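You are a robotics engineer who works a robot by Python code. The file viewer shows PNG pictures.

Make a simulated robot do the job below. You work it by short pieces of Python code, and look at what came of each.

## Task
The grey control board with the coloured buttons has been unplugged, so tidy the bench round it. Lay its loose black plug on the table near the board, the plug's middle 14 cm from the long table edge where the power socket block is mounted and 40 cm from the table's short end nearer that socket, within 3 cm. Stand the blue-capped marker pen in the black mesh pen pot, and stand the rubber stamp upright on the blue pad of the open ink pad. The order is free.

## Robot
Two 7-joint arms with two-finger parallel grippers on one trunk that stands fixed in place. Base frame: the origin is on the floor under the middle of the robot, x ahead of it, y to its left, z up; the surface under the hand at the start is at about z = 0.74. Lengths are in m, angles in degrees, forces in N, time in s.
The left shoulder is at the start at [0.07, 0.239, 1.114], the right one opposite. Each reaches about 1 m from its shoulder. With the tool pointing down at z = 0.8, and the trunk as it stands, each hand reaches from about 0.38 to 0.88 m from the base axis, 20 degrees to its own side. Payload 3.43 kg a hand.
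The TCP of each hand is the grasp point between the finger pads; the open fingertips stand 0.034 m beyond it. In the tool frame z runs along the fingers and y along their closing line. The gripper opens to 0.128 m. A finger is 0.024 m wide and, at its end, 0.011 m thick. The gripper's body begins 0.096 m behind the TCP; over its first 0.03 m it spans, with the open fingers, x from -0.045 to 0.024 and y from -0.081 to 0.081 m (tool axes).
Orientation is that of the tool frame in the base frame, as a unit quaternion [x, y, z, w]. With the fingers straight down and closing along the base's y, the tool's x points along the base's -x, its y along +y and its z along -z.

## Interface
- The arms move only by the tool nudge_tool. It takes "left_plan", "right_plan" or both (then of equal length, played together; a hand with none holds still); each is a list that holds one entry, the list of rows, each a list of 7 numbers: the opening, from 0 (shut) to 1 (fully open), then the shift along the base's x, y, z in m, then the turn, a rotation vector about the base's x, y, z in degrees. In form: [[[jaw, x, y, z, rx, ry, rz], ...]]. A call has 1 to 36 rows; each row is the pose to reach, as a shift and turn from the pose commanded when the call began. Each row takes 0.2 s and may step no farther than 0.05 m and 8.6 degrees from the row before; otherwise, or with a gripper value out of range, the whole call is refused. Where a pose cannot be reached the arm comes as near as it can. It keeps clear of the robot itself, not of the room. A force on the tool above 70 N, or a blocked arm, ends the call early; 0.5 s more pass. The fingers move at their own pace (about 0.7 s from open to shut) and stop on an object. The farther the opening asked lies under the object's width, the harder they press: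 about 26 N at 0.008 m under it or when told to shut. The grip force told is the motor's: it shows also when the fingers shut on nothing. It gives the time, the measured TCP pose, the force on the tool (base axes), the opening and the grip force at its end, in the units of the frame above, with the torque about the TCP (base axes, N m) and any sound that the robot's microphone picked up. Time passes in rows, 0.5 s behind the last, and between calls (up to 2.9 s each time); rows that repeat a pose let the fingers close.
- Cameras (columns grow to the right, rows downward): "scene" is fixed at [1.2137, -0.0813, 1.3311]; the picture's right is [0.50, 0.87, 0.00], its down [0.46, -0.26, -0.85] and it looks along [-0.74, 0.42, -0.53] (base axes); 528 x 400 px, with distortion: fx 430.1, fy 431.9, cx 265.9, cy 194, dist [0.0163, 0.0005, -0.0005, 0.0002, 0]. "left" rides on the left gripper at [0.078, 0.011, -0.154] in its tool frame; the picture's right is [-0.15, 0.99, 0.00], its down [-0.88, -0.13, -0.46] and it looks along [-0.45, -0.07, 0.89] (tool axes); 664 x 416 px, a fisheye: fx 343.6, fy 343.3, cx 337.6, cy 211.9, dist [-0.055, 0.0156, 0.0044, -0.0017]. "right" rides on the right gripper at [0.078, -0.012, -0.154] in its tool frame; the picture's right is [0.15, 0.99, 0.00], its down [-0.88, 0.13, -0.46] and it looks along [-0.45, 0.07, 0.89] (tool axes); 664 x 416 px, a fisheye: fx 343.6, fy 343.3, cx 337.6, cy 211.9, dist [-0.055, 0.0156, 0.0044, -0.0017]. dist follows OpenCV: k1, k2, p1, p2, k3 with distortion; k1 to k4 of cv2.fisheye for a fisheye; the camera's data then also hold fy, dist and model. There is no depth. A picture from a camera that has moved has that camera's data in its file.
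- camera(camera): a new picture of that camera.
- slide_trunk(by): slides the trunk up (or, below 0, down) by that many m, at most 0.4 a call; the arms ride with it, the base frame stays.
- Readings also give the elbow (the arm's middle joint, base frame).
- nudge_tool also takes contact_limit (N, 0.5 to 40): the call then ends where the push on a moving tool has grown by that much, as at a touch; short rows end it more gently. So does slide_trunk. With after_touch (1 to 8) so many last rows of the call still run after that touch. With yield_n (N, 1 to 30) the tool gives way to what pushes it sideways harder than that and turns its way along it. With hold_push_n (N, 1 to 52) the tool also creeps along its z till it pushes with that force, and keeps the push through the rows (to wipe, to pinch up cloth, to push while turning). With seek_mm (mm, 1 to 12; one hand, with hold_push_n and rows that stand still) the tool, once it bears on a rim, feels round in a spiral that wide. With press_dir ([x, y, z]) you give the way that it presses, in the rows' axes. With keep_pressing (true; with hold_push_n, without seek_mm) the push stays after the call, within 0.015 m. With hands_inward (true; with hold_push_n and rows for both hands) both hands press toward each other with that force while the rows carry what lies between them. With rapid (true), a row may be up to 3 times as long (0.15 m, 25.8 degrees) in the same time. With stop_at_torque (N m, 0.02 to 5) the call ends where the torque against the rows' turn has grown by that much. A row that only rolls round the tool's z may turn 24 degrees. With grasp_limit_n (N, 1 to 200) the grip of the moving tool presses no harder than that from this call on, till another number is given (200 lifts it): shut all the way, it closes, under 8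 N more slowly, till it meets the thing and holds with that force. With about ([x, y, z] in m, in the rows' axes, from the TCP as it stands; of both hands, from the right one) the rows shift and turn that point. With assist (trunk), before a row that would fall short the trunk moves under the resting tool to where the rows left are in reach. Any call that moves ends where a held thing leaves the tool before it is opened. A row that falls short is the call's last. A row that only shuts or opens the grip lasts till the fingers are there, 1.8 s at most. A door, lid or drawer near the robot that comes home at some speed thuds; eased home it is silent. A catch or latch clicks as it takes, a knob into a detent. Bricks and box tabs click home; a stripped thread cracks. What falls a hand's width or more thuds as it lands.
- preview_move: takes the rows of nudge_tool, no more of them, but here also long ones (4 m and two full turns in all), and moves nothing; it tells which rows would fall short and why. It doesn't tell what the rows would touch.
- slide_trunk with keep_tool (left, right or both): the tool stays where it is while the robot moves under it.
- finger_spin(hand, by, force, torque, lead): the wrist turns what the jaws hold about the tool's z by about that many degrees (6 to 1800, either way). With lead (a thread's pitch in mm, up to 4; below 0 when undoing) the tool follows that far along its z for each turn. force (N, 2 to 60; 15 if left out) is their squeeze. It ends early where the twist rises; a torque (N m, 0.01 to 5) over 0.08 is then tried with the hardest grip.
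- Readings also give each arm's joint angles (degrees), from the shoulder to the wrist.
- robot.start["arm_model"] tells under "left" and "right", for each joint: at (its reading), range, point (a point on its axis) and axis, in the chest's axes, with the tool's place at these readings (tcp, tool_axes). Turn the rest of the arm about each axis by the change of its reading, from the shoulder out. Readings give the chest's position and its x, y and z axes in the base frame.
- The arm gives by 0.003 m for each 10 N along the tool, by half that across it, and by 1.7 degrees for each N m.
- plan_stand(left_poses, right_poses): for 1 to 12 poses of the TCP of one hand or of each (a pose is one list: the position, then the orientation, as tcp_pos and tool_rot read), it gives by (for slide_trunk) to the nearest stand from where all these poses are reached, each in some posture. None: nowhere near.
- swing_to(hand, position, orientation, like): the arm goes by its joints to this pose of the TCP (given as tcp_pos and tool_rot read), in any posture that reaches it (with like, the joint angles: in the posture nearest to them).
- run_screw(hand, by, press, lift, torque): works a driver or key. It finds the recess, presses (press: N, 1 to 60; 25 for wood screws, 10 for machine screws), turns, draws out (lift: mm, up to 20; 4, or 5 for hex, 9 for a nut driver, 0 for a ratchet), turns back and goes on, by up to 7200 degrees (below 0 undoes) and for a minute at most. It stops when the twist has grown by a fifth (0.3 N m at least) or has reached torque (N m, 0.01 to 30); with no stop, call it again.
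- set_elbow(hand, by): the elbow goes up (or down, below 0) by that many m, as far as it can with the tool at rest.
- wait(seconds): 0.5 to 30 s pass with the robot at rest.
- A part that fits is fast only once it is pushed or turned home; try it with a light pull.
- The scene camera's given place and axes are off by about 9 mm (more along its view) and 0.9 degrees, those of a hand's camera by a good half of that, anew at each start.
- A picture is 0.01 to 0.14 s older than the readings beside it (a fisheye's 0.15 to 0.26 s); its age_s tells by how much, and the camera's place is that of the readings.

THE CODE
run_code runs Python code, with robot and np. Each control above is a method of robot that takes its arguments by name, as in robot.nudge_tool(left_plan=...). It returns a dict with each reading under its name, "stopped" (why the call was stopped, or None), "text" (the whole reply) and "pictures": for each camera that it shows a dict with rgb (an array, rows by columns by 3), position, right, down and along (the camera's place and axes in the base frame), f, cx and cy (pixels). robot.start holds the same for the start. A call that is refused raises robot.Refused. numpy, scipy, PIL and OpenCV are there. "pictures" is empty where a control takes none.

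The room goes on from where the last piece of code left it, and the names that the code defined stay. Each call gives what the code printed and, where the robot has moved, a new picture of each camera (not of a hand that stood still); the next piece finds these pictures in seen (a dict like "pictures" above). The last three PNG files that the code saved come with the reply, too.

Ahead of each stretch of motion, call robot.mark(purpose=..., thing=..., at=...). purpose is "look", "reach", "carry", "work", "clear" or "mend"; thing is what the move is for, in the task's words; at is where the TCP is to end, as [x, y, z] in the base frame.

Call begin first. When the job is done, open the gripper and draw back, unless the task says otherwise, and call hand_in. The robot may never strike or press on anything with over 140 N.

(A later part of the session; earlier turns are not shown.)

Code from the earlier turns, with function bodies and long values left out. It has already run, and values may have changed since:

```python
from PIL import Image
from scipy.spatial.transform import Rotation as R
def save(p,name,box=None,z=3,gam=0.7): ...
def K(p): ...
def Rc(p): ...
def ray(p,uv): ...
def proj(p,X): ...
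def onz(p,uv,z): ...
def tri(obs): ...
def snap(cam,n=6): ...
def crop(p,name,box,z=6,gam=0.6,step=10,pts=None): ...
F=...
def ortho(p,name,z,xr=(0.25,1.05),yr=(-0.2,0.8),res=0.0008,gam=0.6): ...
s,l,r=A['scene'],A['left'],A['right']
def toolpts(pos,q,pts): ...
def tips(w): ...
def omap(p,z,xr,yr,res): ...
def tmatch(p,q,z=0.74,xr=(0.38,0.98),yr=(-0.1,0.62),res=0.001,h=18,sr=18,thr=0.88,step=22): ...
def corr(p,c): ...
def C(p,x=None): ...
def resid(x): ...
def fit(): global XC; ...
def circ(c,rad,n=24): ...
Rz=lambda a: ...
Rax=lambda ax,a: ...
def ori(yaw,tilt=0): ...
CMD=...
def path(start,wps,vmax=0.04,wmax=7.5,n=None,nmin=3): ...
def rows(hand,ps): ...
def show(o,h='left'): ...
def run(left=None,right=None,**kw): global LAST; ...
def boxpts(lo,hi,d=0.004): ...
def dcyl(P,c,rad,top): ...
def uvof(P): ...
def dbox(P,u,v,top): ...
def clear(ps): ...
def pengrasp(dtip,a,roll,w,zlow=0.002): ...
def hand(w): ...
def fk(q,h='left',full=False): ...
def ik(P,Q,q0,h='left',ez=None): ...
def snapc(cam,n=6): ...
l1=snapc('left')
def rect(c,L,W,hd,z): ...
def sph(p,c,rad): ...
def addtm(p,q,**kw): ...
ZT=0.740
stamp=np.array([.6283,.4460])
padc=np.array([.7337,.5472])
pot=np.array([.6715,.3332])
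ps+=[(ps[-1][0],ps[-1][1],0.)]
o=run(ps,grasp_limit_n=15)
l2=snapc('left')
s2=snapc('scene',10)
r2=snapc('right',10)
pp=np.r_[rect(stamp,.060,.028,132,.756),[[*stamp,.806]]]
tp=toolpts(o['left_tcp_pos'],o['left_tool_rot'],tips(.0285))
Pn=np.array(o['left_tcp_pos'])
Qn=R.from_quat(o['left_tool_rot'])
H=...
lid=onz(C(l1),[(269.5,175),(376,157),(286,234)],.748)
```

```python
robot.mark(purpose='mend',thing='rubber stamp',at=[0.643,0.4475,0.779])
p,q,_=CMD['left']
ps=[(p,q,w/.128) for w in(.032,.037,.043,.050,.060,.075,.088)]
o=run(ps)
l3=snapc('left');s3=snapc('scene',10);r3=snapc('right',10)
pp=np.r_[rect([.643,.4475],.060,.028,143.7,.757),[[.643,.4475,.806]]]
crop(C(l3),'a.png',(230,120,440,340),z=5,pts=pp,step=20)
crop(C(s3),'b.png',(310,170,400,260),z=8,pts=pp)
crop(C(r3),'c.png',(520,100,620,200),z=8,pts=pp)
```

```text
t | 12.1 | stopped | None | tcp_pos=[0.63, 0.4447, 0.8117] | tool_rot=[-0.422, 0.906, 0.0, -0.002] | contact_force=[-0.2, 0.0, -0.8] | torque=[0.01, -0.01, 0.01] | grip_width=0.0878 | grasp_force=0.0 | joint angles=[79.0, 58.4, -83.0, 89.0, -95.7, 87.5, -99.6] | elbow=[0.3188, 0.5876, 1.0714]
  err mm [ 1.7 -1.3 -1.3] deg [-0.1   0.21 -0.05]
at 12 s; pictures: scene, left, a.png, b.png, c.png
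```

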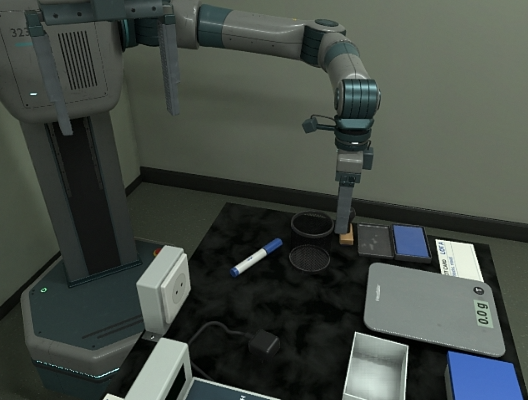

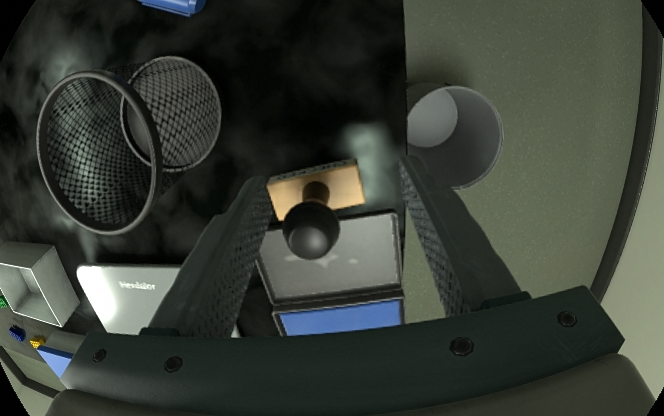

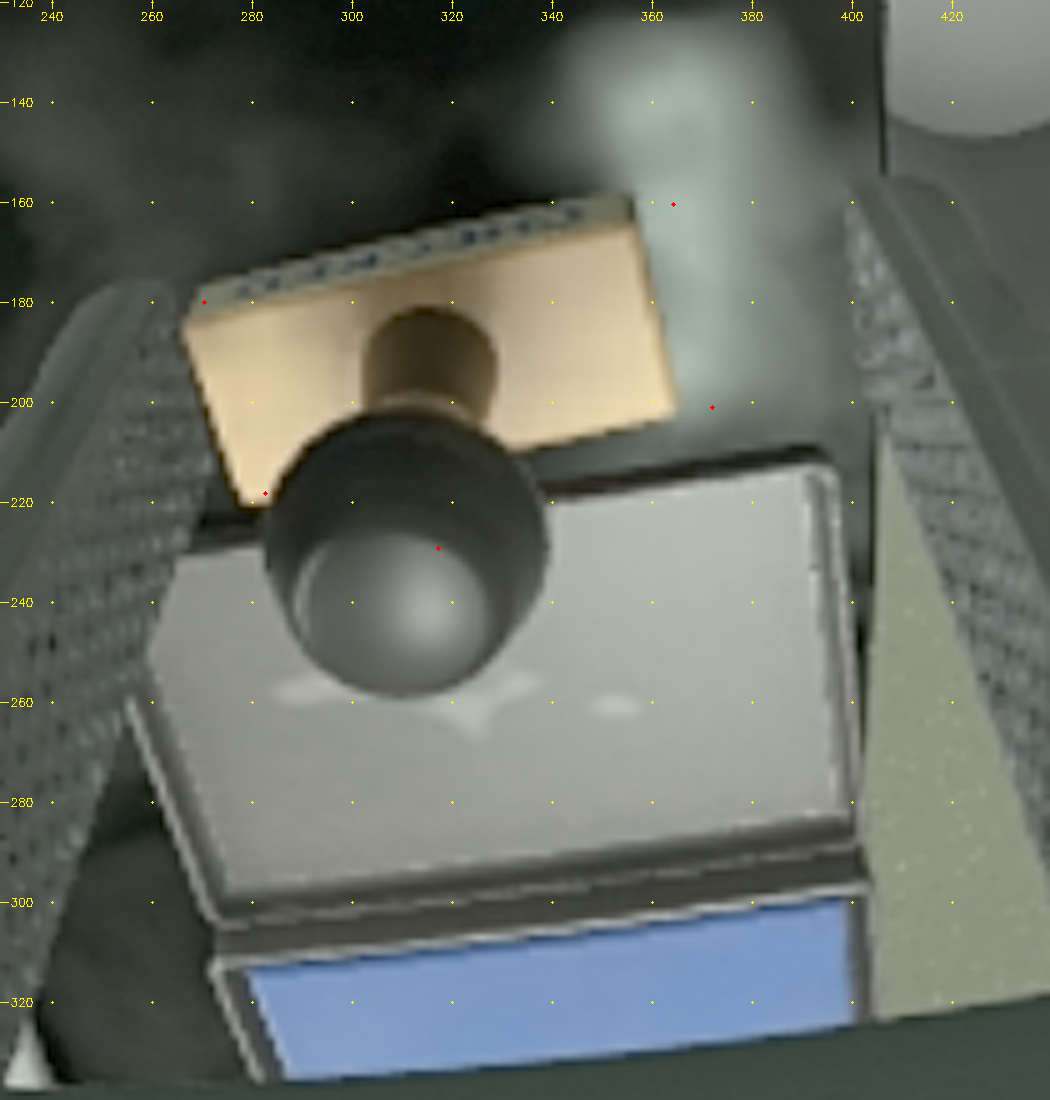

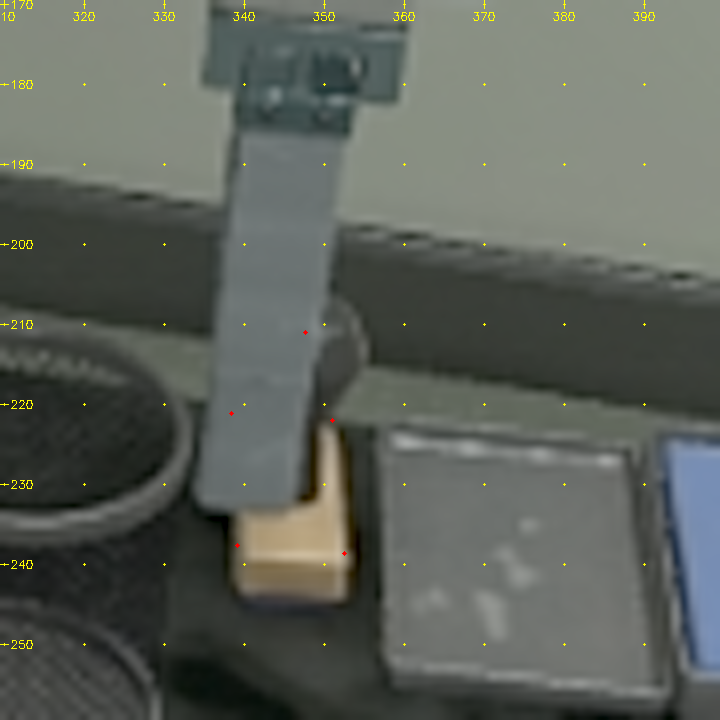

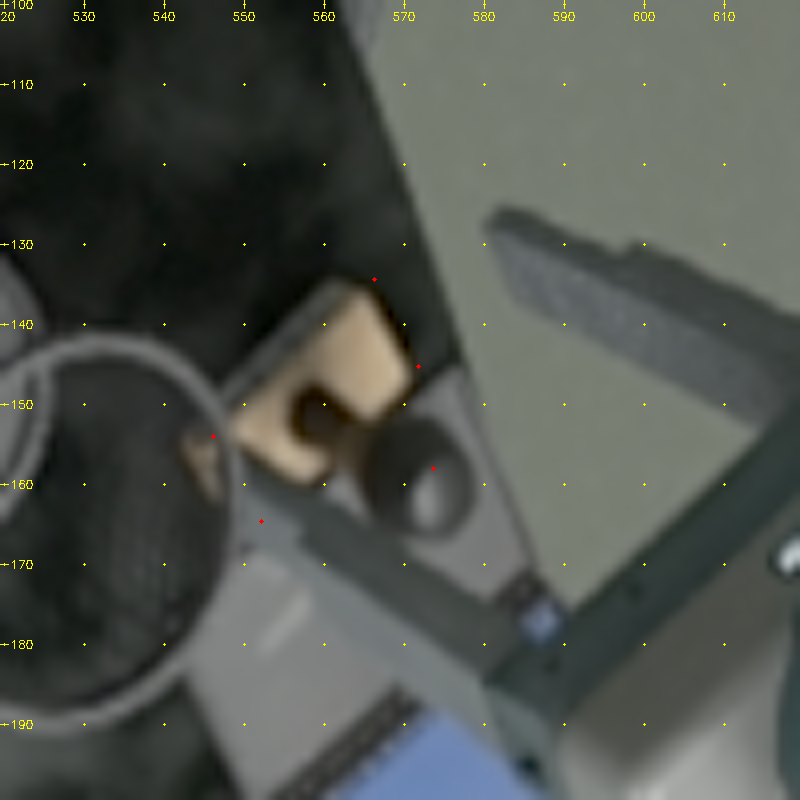

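```python
cs=onz(C(l3),[(266,185),(356.5,164.5),(365,202.5),(277.5,221)],.757);c=cs.mean(0);d=cs[1]+cs[2]-cs[0]-cs[3];hd=np.degrees(np.arctan2(d[1],d[0]))
kn=tri([(C(l3),(311,230)),(C(s3),(348.5,212.5)),(C(r3),(571.7,159.3))])[0]
print(c,hd,np.linalg.norm(d)/2,kn)
st=(c[:2]+kn[:2])/2;ys=hd-90
robot.mark(purpose='mend',thing='rubber stamp',at=[*map(float,st),0.779])
ps=path(CMD['left'],[(np.r_[st,.808],ori(ys),.088/.128),(np.r_[st,.779],ori(ys),.08/.128)],vmax=.015)
ps+=[(ps[-1][0],ps[-1][1],.074/.128),(ps[-1][0],ps[-1][1],.066/.128),(ps[-1][0],ps[-1][1],.045/.128)]
o=run(ps,grasp_limit_n=15)
```

```text
[0.64735615 0.44605594 0.757     ] 144.75320873338381 0.05904418743800328 [0.6465217  0.44620169 0.80423972]
t | 15.4 | stopped | None | tcp_pos=[0.6469, 0.447, 0.7771] | tool_rot=[-0.461, 0.887, 0.0, -0.002] | contact_force=[-0.9, -0.3, 0.6] | torque=[0.01, -0.01, -0.02] | grip_width=0.0592 | grasp_force=15.3 | joint angles=[77.7, 55.7, -85.6, 83.8, -96.3, 83.4, -96.8] | elbow=[0.3323, 0.5742, 1.0617]
  err mm [-0.   0.9 -1.9] deg [-0.11  0.2   0.17]
at 15 s; pictures: scene, left
```

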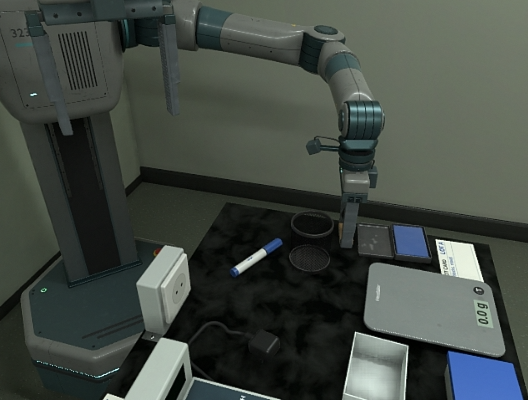

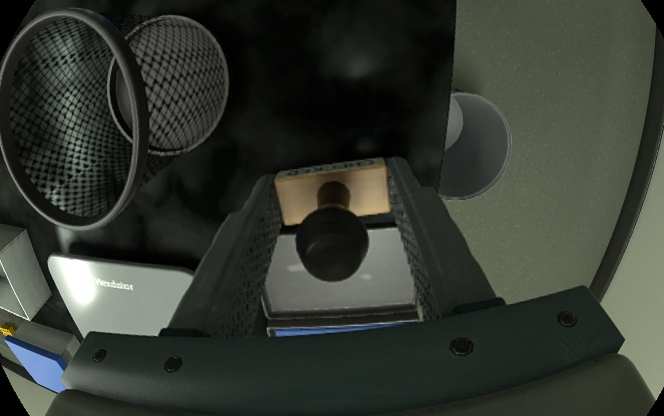

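```python
robot.mark(purpose='carry',thing='rubber stamp',at=[*map(float,padc),0.7925])
j=CMD['left'][2]
ps=path(CMD['left'],[(np.r_[st,.835],ori(ys),j),(np.r_[padc,.84],ori(51),j),(np.r_[padc,.803],ori(51),j)],vmax=.028)
t=robot.preview_move(left_plan=rows('left',ps+[(np.r_[padc,.79],ori(51),j)]))['text'];print(t)
if 'fall short' not in t or 'no row' in t.lower():
    o=run(ps)
    if not o['stopped']:
        o=run([(np.r_[padc,z],ori(51),j) for z in np.arange(.801,.7895,-.0015)],contact_limit=2.5)
```

```text
every row is in reach
t | 17.7 | stopped | None | tcp_pos=[0.7334, 0.548, 0.8038] | tool_rot=[-0.431, 0.903, 0.001, 0.001] | contact_force=[0.8, -0.4, -0.7] | torque=[0.0, 0.0, 0.0] | grip_width=0.0592 | grasp_force=15.3 | joint angles=[81.5, 45.1, -83.7, 46.6, -94.8, 85.9, -127.7] | elbow=[0.3922, 0.5198, 1.0699]
  err mm [-0.3  0.8  0.8] deg [ 0.15 -0.05  0.03]
t | 19.7 | stopped | None | tcp_pos=[0.7349, 0.5476, 0.7916] | tool_rot=[-0.431, 0.903, 0.001, 0.001] | contact_force=[-0.1, -0.2, -0.9] | torque=[0.0, 0.01, -0.02] | grip_width=0.0592 | grasp_force=15.2 | joint angles=[80.6, 44.9, -83.7, 46.0, -94.8, 84.9, -128.0] | elbow=[0.3926, 0.5185, 1.064]
  err mm [1.2 0.4 1.1] deg [ 0.15 -0.05  0.03]
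at 20 s; pictures: scene, left
```

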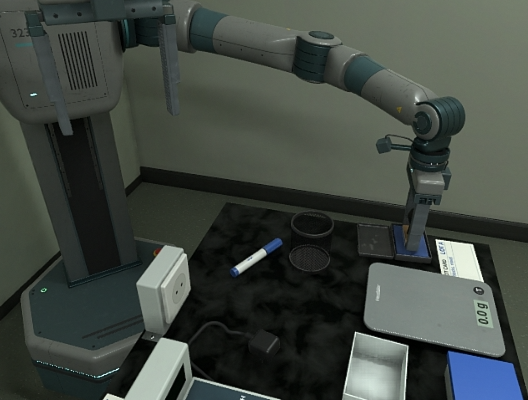

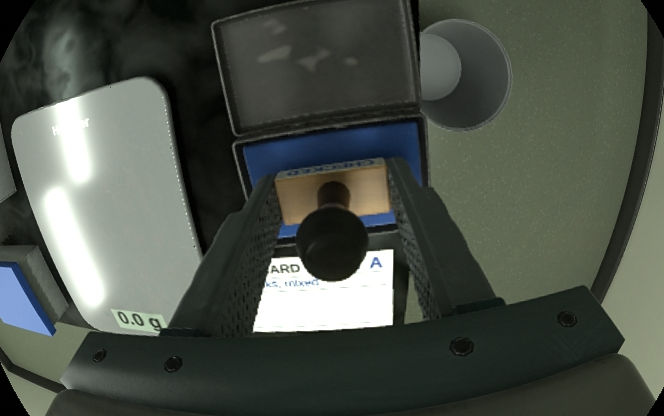

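```python
o=run([(np.r_[padc,z],ori(51),j) for z in np.arange(.7895,.7835,-.001)],contact_limit=2.5)
s4=snapc('scene',8);crop(C(s4),'a.png',(370,200,450,280),z=9,pts=rect(padc,.06,.028,141,.7535))
```

```text
t | 20.7 | stopped | stopped in row 3 (left hand): the force on the tool changed by as much as was asked; the commanded pose now lies on the row's line, as far along as the tool got | tcp_pos=[0.7354, 0.5478, 0.7916] | tool_rot=[-0.431, 0.903, 0.0, 0.0] | contact_force=[-1.1, 0.2, 0.1] | torque=[0.0, -0.03, -0.01] | grip_width=0.0592 | grasp_force=14.9 | joint angles=[80.6, 44.8, -83.6, 45.7, -94.7, 84.9, -128.2] | elbow=[0.3952, 0.5171, 1.0632]
  err mm [1.7 0.6 8.1] deg [0.   0.   0.03]
at 21 s; pictures: scene, a.png
```

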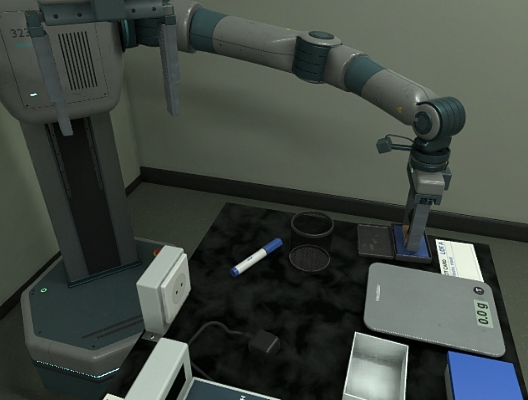

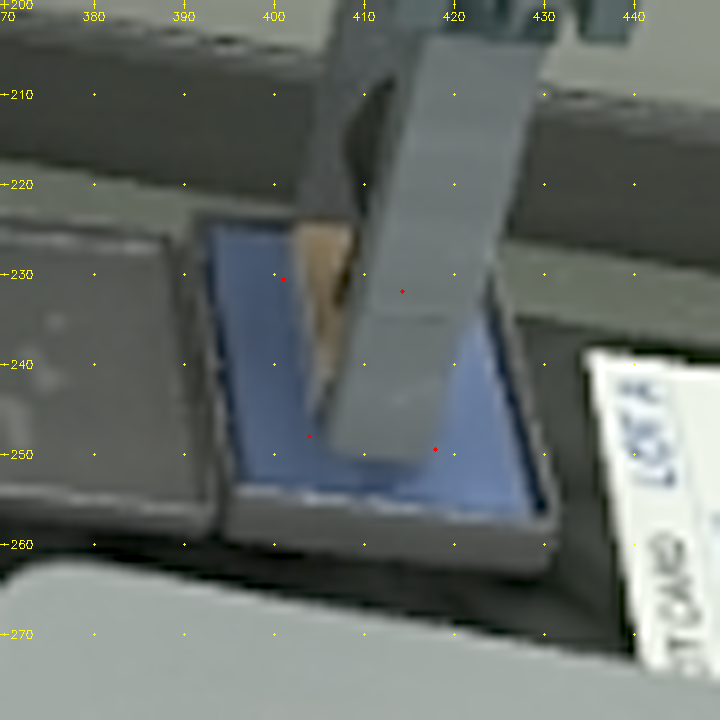

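```python
pe,pc=np.array([0.6368,0.1763,0.749]),np.array([0.5981,0.3081,0.7503])
pd=(pc-pe)/np.linalg.norm(pc-pe);pn=np.array([pd[1],-pd[0],0])
pg,b=pengrasp(.027,20,3,.030,.0015)
p,q,_=CMD['left']
robot.mark(purpose='clear',thing='rubber stamp',at=[float(p[0]),float(p[1]),0.90])
ps=[(p,q,.070/.128),(p,q,.08/.128)]+path((p,q,.08/.128),[(p+[0,0,.11],q,.08/.128)],vmax=.035)
o=run(ps)
pre=(pg[0]-pg[1].apply([0,0,.11])-pn*.004,pg[1],.032/.128)
ps=path(CMD['left'],[(np.array([.70,.50,.935]),ori(60),.55),(pre[0]-pg[1].apply([0,0,.055])-pn*.003,pg[1],.3),pre])
print(len(ps),clear(ps));t=robot.preview_move(left_plan=rows('left',ps+[pg]))['text'];print(t)
if not o['stopped'] and 'every row' in t and min(clear(ps).values())>.012:
    robot.mark(purpose='reach',thing='blue-capped marker pen',at=pg[0].tolist())
    o=run(ps)
```

```text
t | 23.3 | stopped | None | tcp_pos=[0.7333, 0.5466, 0.9016] | tool_rot=[-0.431, 0.902, 0.001, -0.001] | contact_force=[-0.4, -0.2, 0.7] | torque=[0.01, -0.01, 0.01] | grip_width=0.0801 | grasp_force=0.2 | joint angles=[89.7, 45.7, -83.1, 47.7, -94.8, 94.7, -127.1] | elbow=[0.3924, 0.5233, 1.1187]
  err mm [-2.1 -1.2  0. ] deg [0.05 0.15 0.05]
11 {'table': 0.1047, 'pot': 0.0227, 'socket': 0.2176, 'board': 0.3666, 'panel': 0.3656, 'stamp_on_pad': 0.0429}
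every row is in reach
t | 25.9 | stopped | None | tcp_pos=[0.5807, 0.3264, 0.8795] | tool_rot=[0.785, -0.594, 0.155, 0.084] | contact_force=[-0.4, 0.8, 0.6] | torque=[0.0, -0.03, -0.01] | grip_width=0.0322 | grasp_force=0.0 | joint angles=[80.8, 64.5, -78.6, 110.1, -85.6, 75.2, -30.0] | elbow=[0.2818, 0.6143, 1.0823]
  err mm [-0.9  1.1 -2.6] deg [-0.09 -0.02 -0.1 ]
at 26 s; pictures: scene, left
```

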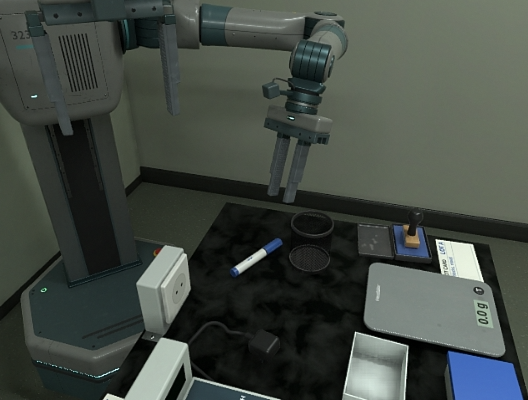

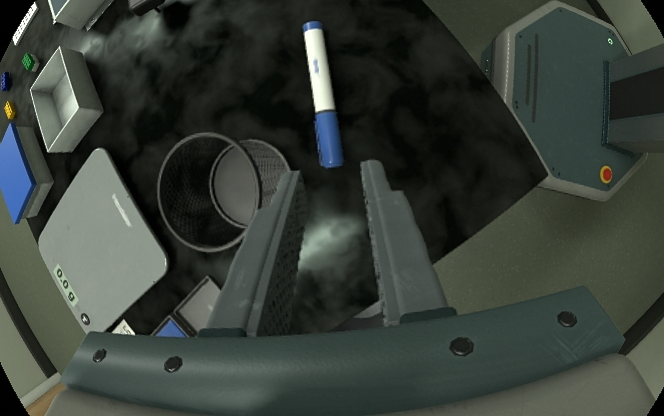

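```python
def snaph(n=6,wc=.6):
    p=snapc('left',n);p['position']=p['position']+wc*(CMD['left'][0]-np.array(LAST['left_tcp_pos']));return p
l5=snaph();s5=snapc('scene',10)
print('fk',fk(o['left_joint angles'])[0].round(4),o['chest position'],o['chest axes'])
for p in(s,l,r,l1): addtm(p,l5)
sol=fit()
for k in('captip','capjoin','penend','potbot','pottop'):
    X,e=tri([(C(p),uv) for p,uv in F[k]]); print(k,X.round(4),e)
pts=np.r_[circ([*pot,0.8335],0.041),circ([*pot,0.745],0.041),[pe+pd*t+pn*sg*0.0095 for t in np.linspace(0,.137,8) for sg in(-1,1)]]
tp=CMD['left'][0]+CMD['left'][1].apply(tips(.0322))
crop(C(l5),'a.png',(145,5,420,265),z=4,pts=np.r_[pts,tp],step=20)
crop(C(s5),'b.png',(220,140,440,285),z=6,pts=np.r_[pts,tp])
```

```text
fk [0.5756 0.3232 0.8879] [0.0059, 0.0011, 1.1089] [[1.0, 0.0001, -0.0043], [-0.0001, 1.0, -0.0018], [0.0043, 0.0018, 1.0]]
scene left 59 [ 0.0019498  -0.00081109]
left left 17 [ 0.00260198 -0.00146242]
right left 27 [ 0.00222209 -0.00124455]
left left 11 [ 0.00176595 -0.00102227]
scene [0.3 0.9 7.2] [-0.31  0.18 -0.46] sd [1.2 1.2 0.9] [0.06 0.08 0.05]
left [ 2.5 -0.9 10.3] [-0.23 -0.07 -0.13] sd [0.3 0.5 0.8] [0.04 0.05 0.07]
right [ 3.1 -0.2  1.5] [-0.16  0.19 -0.11] sd [0.5 0.7 0.9] [0.07 0.07 0.06]
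[ 7.408e-01  4.000e-04 -2.100e-03] [0.001  0.0002 0.001 ] med res 0.28467591424402583
captip [0.5993 0.3085 0.7524] [array([ 0.3, -0.6]), array([-0.7, -0.7]), array([-0.5,  0.3]), array([0. , 1.1])]
capjoin [0.6125 0.2615 0.7529] [array([-1. , -0.3]), array([1.3, 0.4]), array([-0.4, -0. ])]
penend [0.6383 0.1767 0.7502] [array([-0.9, -0.3]), array([ 0.9, -0. ]), array([-0.2,  0.4])]
potbot [0.6724 0.3338 0.7465] [array([-0.2,  0.4]), array([-0.1,  0.6]), array([ 0.4, -0.4]), array([ 0.4, -0. ])]
pottop [0.6729 0.3336 0.8344] [array([-0.2,  0. ]), array([ 0. , -0.8]), array([0.4, 0.5]), array([-1.1,  0.3])]
at 26 s; pictures: a.png, b.png
```

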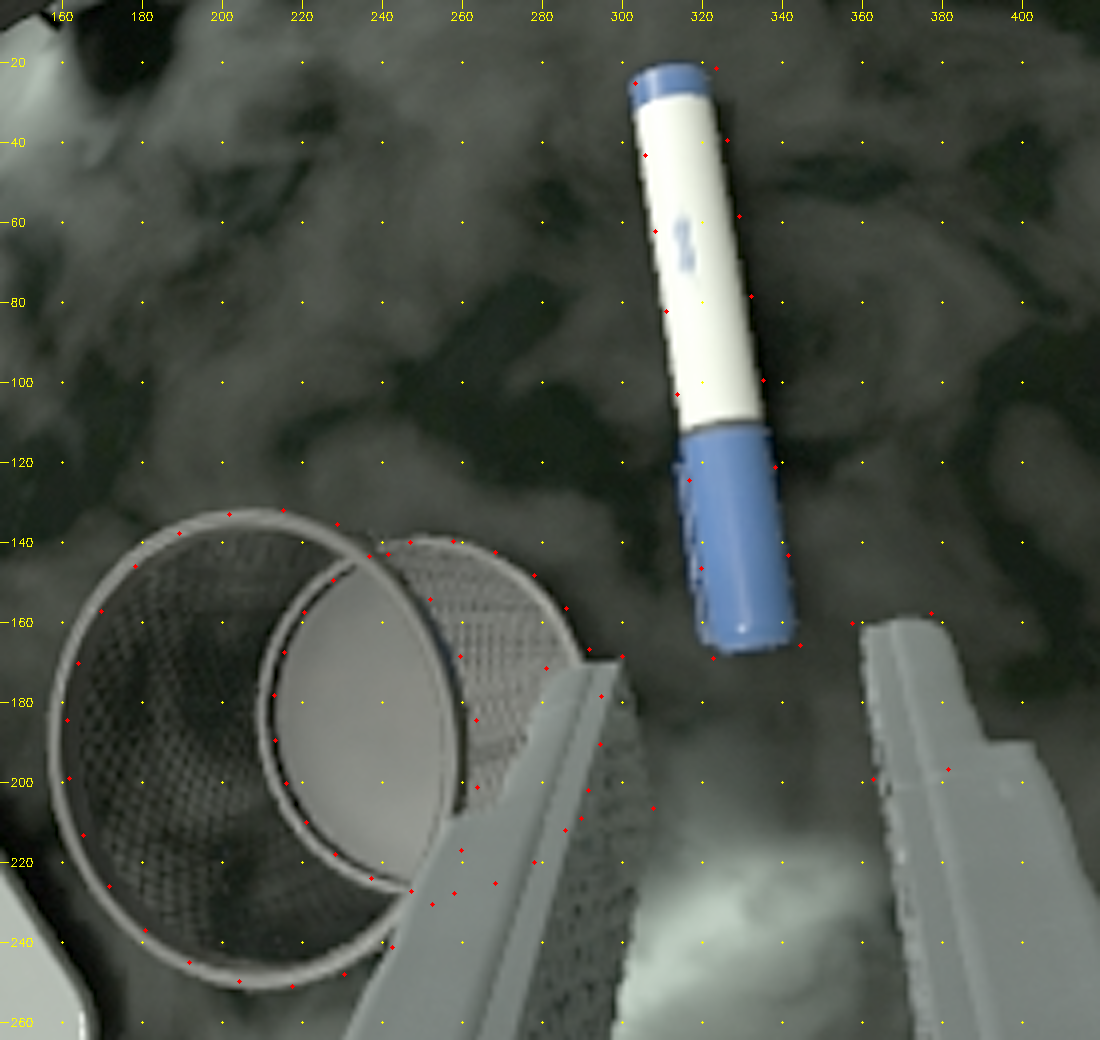

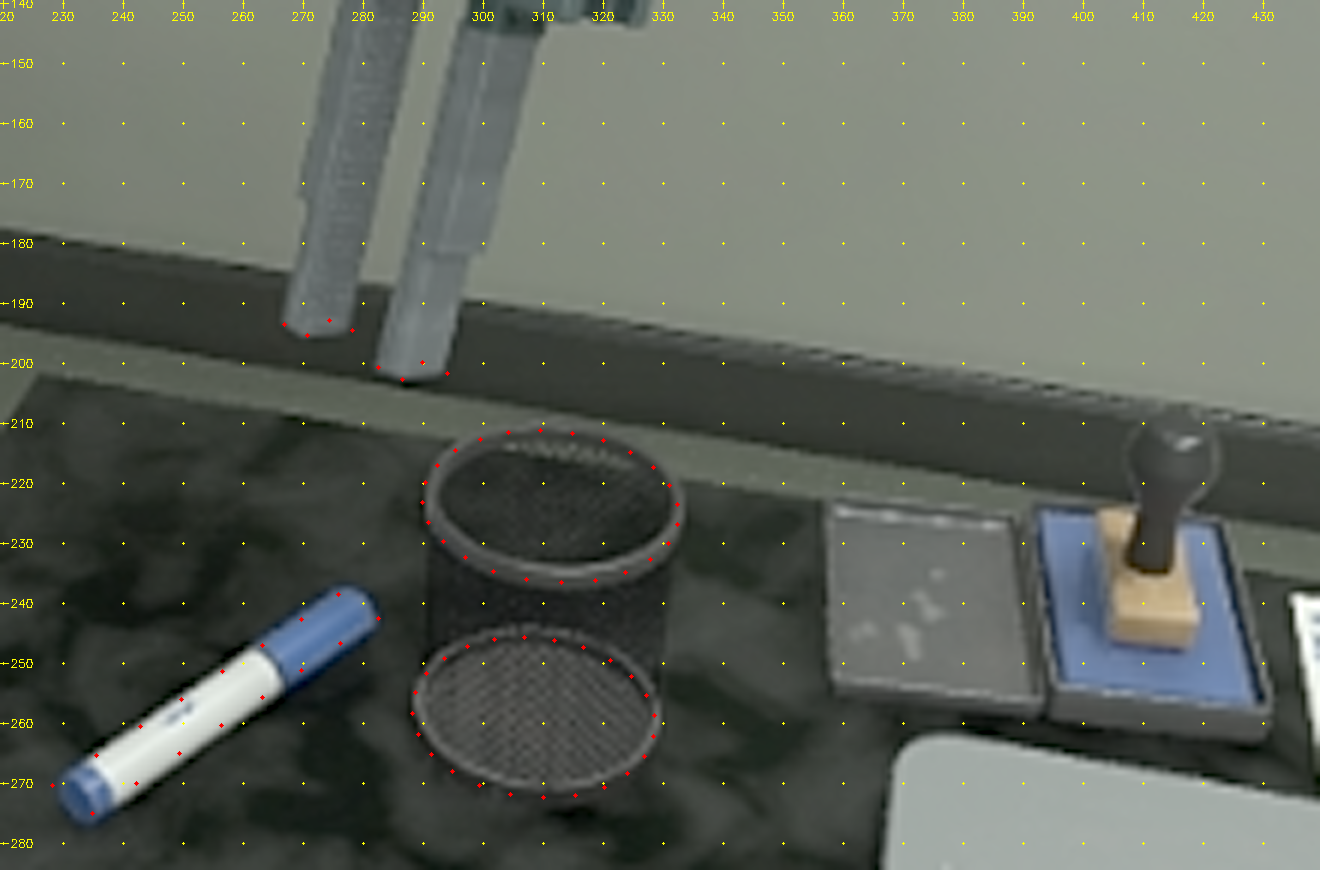

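```python
pe,pc=np.array([0.6380,0.1766,0.7497]),np.array([0.5992,0.3075,0.751]);pot=np.array([.6727,.3336])
pd=(pc-pe)/np.linalg.norm(pc-pe);pn=np.array([pd[1],-pd[0],0])
pg,b=pengrasp(.029,20,3,.031,.0013)
ps=path(CMD['left'],[(pg[0]-pg[1].apply([0,0,.04])-pn*.001,pg[1],pg[2]),pg],vmax=.022)
print(clear(ps),pg[0],.034-b)
robot.mark(purpose='reach',thing='blue-capped marker pen',at=pg[0].tolist())
ps+=[(pg[0],pg[1],.027/.128),(pg[0],pg[1],.008/.128)]
o=run(ps,grasp_limit_n=18)
```

```text
{'table': 0.0013, 'pot': 0.0067, 'socket': 0.1727, 'board': 0.3131, 'panel': 0.3233, 'stamp_on_pad': 0.1697} [0.60315394 0.2890674  0.77871748] 0.00417004336554504
t | 29.1 | stopped | None | tcp_pos=[0.6036, 0.2878, 0.7786] | tool_rot=[0.784, -0.595, 0.155, 0.086] | contact_force=[-0.6, -0.3, 0.0] | torque=[0.04, -0.05, 0.0] | grip_width=0.0196 | grasp_force=16.5 | joint angles=[71.8, 57.9, -81.6, 105.2, -94.2, 66.5, -29.1] | elbow=[0.3133, 0.585, 1.0347]
  err mm [ 0.4 -1.3 -0.1] deg [-0.27  0.09 -0.3 ]
at 29 s; pictures: scene, left
```

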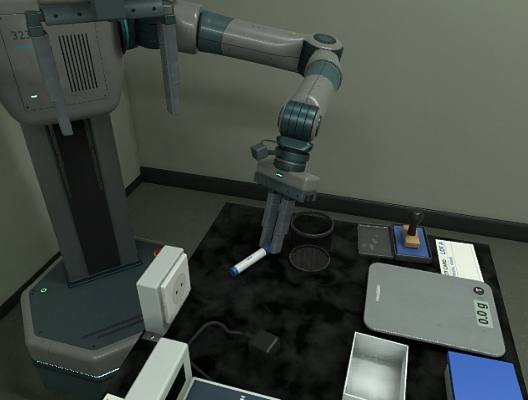

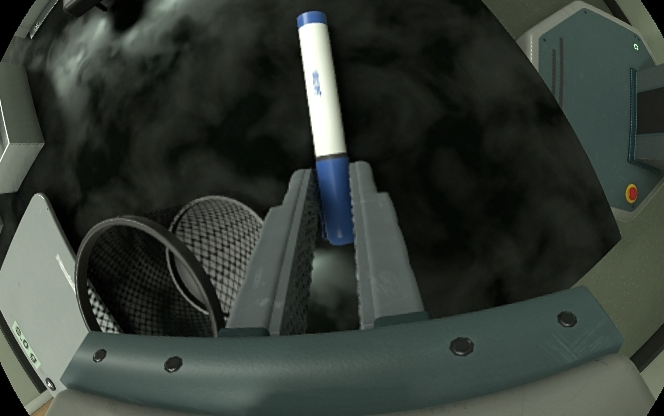

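```python
p,q,j=CMD['left']
tailT=q.inv().apply(pe-p);capT=q.inv().apply(pc-p);print(tailT,capT)
PSI=20;qi=ori(PSI,52);hv=np.array([np.cos(np.radians(PSI)),np.sin(np.radians(PSI)),0])
def bytail(t,qq,jj=None): return (np.array(t)-qq.apply(tailT),qq,j if jj is None else jj)
hov=bytail([*pot,.862],qi);fin=bytail(np.r_[pot,.747]-hv*.019,qi)
ps=path(CMD['left'],[(p+[0,0,.10]-pn*.012,q,j),(np.array([.60,.30,.97]),ori(65,15),j),(hov[0]+[-.02,-.005,.015],ori(PSI+5,48),j),hov])
def penclear(ps):
    o_=[9,9]
    for a,b_,_ in ps:
        P=a+b_.apply(np.linspace(tailT,capT,20));o_=[min(o_[0],dcyl(P,pot,.042,.836)-.01),min(o_[1],P[:,2].min()-ZT)]
    return o_
print(len(ps),clear(ps),penclear(ps),hov[0],fin[0]);t=robot.preview_move(left_plan=rows('left',ps+[fin]))['text'];print(t)
qq=np.array(o['left_joint angles'])
for x in ps[::3]+[hov,fin]:
    qq,e=ik(x[0],x[1],qq);print(qq.round(0),round(e,1),fk(qq,full=True)[2][5].round(2))
if 'every row' in t and penclear(ps)[0]>.012 and clear(ps)['pot']>.008:
    robot.mark(purpose='carry',thing='blue-capped marker pen',at=fin[0].tolist())
    o=run(ps)
```

```text
[ 0.10069593 -0.00015346  0.06756838] [-2.71555176e-02  4.13857082e-05  1.96527198e-02]
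18 {'table': 0.0151, 'pot': 0.0197, 'socket': 0.1766, 'board': 0.3171, 'panel': 0.3297, 'stamp_on_pad': 0.1739} [np.float64(0.016000000000000132), np.float64(0.022751904931191613)] [0.68086982 0.33673688 0.98294872] [0.66301566 0.3302385  0.86794872]
every row is in reach
[ 72.  58. -81. 105. -94.  67. -29.] 0.0 [0.57 0.36 1.01]
[ 84.  56. -80. 108. -90.  83. -33.] 0.0 [0.57 0.33 1.12]
[ 92.  50. -84. 107. -92.  97. -45.] 0.0 [0.58 0.28 1.17]
[  97.   47.  -88.  110. -100.  103.  -58.] 0.0 [0.56 0.25 1.19]
[ 100.   48.  -92.  116. -114.  100.  -72.] 0.0 [0.53 0.24 1.18]
[ 100.   53.  -97.  121. -132.   91.  -85.] 0.0 [0.51 0.26 1.15]
[  98.   54.  -98.  122. -139.   85.  -89.] 0.0 [0.51 0.27 1.13]
[  87.   53. -104.  123. -153.   83.  -80.] 0.0 [0.49 0.27 1.01]
t | 33.1 | stopped | None | tcp_pos=[0.678, 0.3353, 0.9814] | tool_rot=[-0.157, 0.885, 0.078, 0.431] | contact_force=[-0.9, -0.4, 0.1] | torque=[0.01, -0.03, -0.01] | grip_width=0.0196 | grasp_force=15.9 | joint angles=[101.0, 54.3, -100.6, 123.0, -138.0, 85.6, -87.4] | elbow=[0.3427, 0.5691, 1.1574]
  err mm [-2.9 -1.4 -1.5] deg [0.13 0.09 0.2 ]
at 33 s; pictures: scene, left
```

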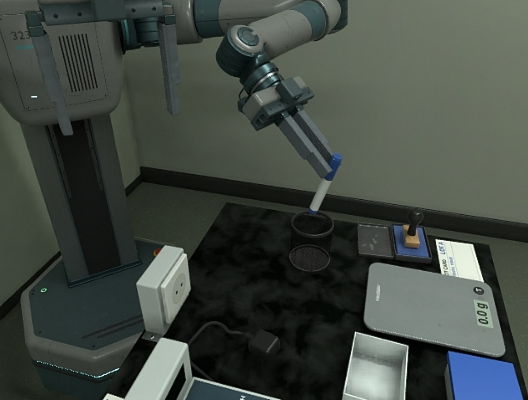

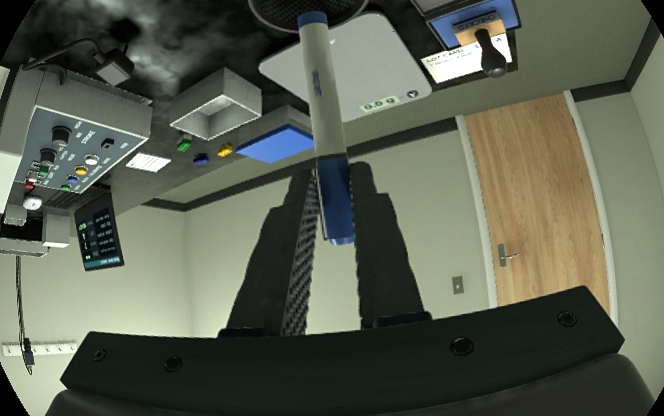

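```python
l6=snaph(14);s6=snapc('scene',8);r6=snapc('right',8)
p,q,j=CMD['left'];pp=p+q.apply(np.linspace(tailT,capT,6))
crop(C(s6),'a.png',(270,130,370,280),z=5,pts=np.r_[pp,circ([*pot,0.8345],0.041)])
crop(C(l6),'b.png',(0,0,200,400),z=4,step=20);Image.open('b.png').rotate(180).save('b.png')
crop(C(l6),'c.png',(15,15,155,100),z=9,gam=.45)
print(tri([(C(s6),(313.5,211.5)),(C(l6),(312,18))]),pp[0])
```

```text
(array([0.67534787, 0.33497794, 0.86412605]), [array([ 0.7, -0.4]), array([-2.1, -1.3])]) [0.6727 0.3336 0.862 ]
at 33 s; pictures: a.png, b.png, c.png
```

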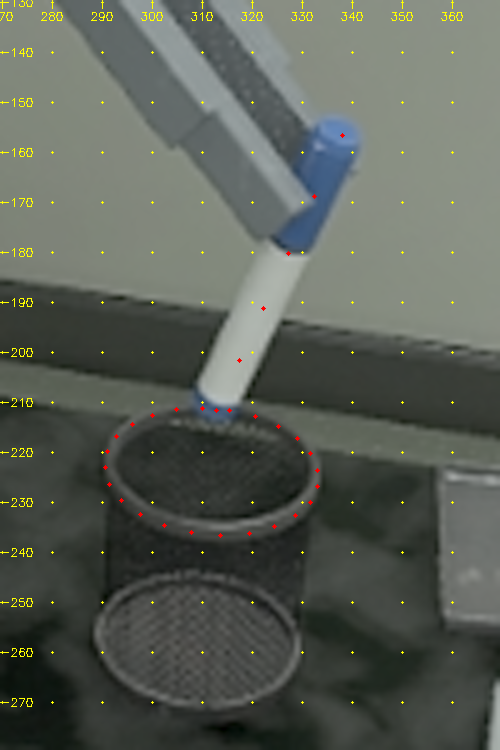

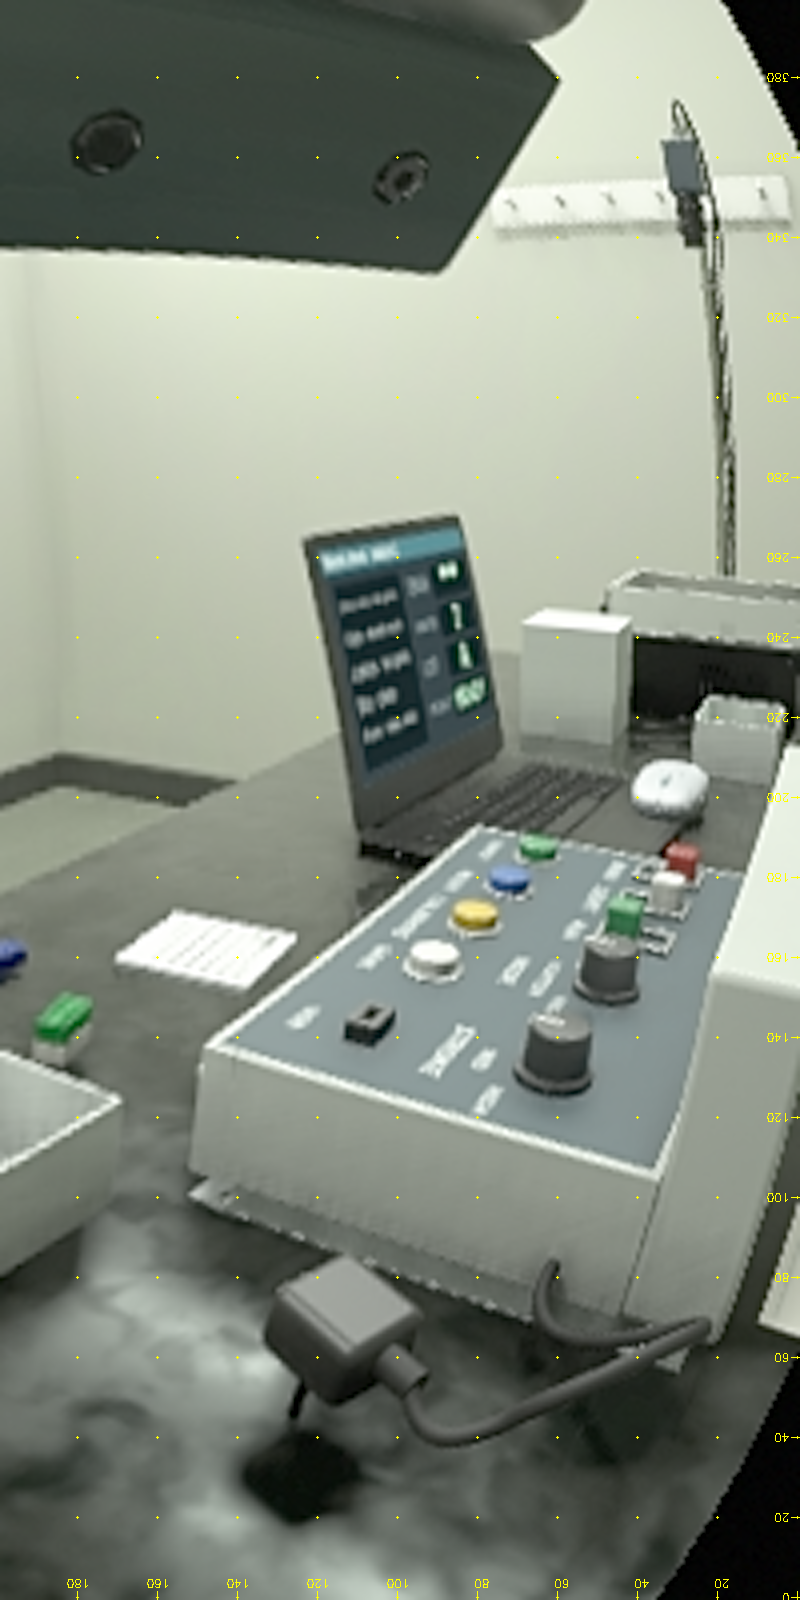

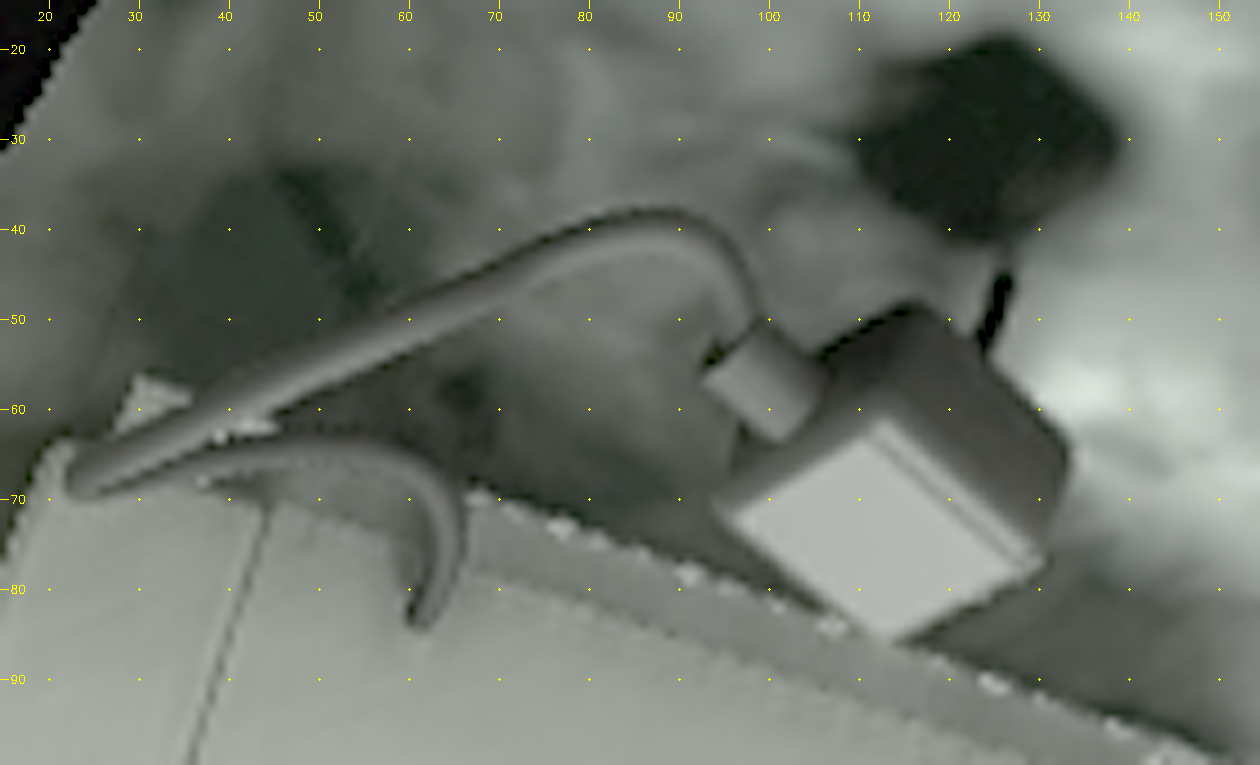

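```python
tb=np.r_[pot,0]-hv*.020
ps=path(CMD['left'],[bytail(tb+[0,0,.755],qi)],vmax=.025)
print(clear(ps+[bytail(tb+[0,0,.743],qi,.034/.128)]))
o=run(ps)
o=run([bytail(tb+[0,0,z],qi) for z in np.arange(.753,.7425,-.0015)],contact_limit=2.0)
l7=snaph(8);crop(C(l7),'c.png',(0,30,200,200),z=6,gam=.45)
```

```text
{'table': 0.0936, 'pot': -0.0024, 'socket': 0.1459, 'board': 0.3061, 'panel': 0.3054, 'stamp_on_pad': 0.1739}
t | 35.1 | stopped | None | tcp_pos=[0.6596, 0.3292, 0.8747] | tool_rot=[-0.156, 0.885, 0.078, 0.432] | contact_force=[-0.5, -0.2, -0.1] | torque=[0.01, 0.0, 0.02] | grip_width=0.0196 | grasp_force=15.8 | joint angles=[90.8, 53.4, -106.4, 124.8, -151.4, 83.9, -78.2] | elbow=[0.3519, 0.5635, 1.101]
  err mm [-2.5 -0.7 -1.2] deg [ 0.2  -0.    0.09]
t | 36.9 | stopped | None | tcp_pos=[0.6597, 0.3295, 0.8643] | tool_rot=[-0.156, 0.885, 0.078, 0.432] | contact_force=[0.3, -0.2, 0.4] | torque=[0.02, -0.04, -0.01] | grip_width=0.0196 | grasp_force=16.3 | joint angles=[89.6, 53.3, -106.7, 124.3, -152.6, 83.5, -77.7] | elbow=[0.3522, 0.5662, 1.099]
  err mm [-2.4 -0.4 -0.6] deg [ 0.2  -0.    0.09]
at 37 s; pictures: scene, left, c.png
```

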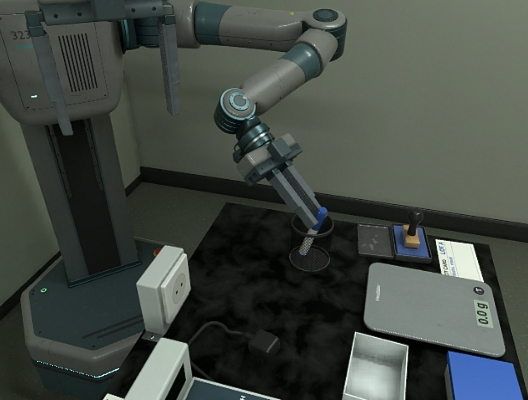

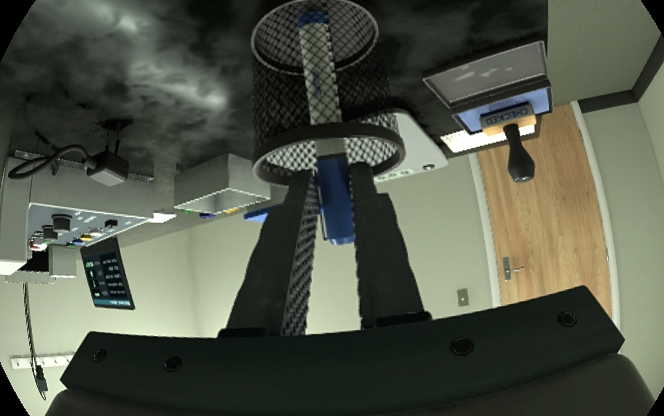

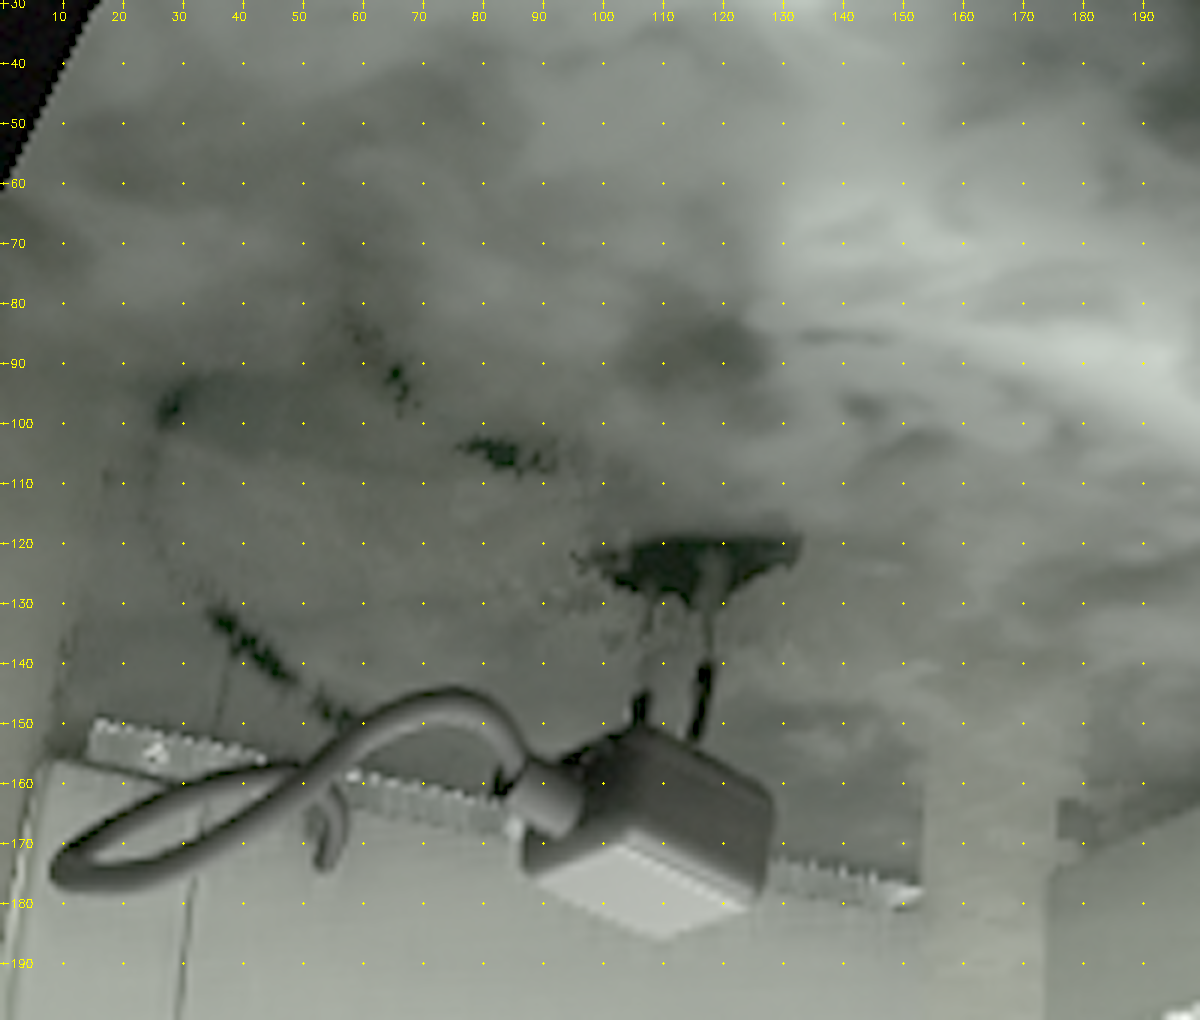

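```python
p,q,_=CMD['left'];e=p-q.apply([0,0,.05])+[0,0,.035]
robot.mark(purpose='clear',thing='blue-capped marker pen',at=e.tolist())
ps=[(p,q,.024/.128),(p,q,.031/.128),(p,q,.031/.128)]+path((p,q,.031/.128),[(e,q,.034/.128)],vmax=.03)
o=run(ps)
```

```text
t | 39.2 | stopped | None | tcp_pos=[0.6236, 0.3162, 0.9316] | tool_rot=[-0.156, 0.886, 0.075, 0.43] | contact_force=[-0.9, -0.1, 0.0] | torque=[-0.03, -0.04, -0.02] | grip_width=0.0337 | grasp_force=0.1 | joint angles=[95.5, 54.5, -102.8, 132.9, -144.6, 91.5, -78.4] | elbow=[0.3454, 0.5711, 1.1299]
  err mm [-1.5 -0.2  0.9] deg [-0.15  0.2  -0.06]
at 39 s; pictures: scene, left
```

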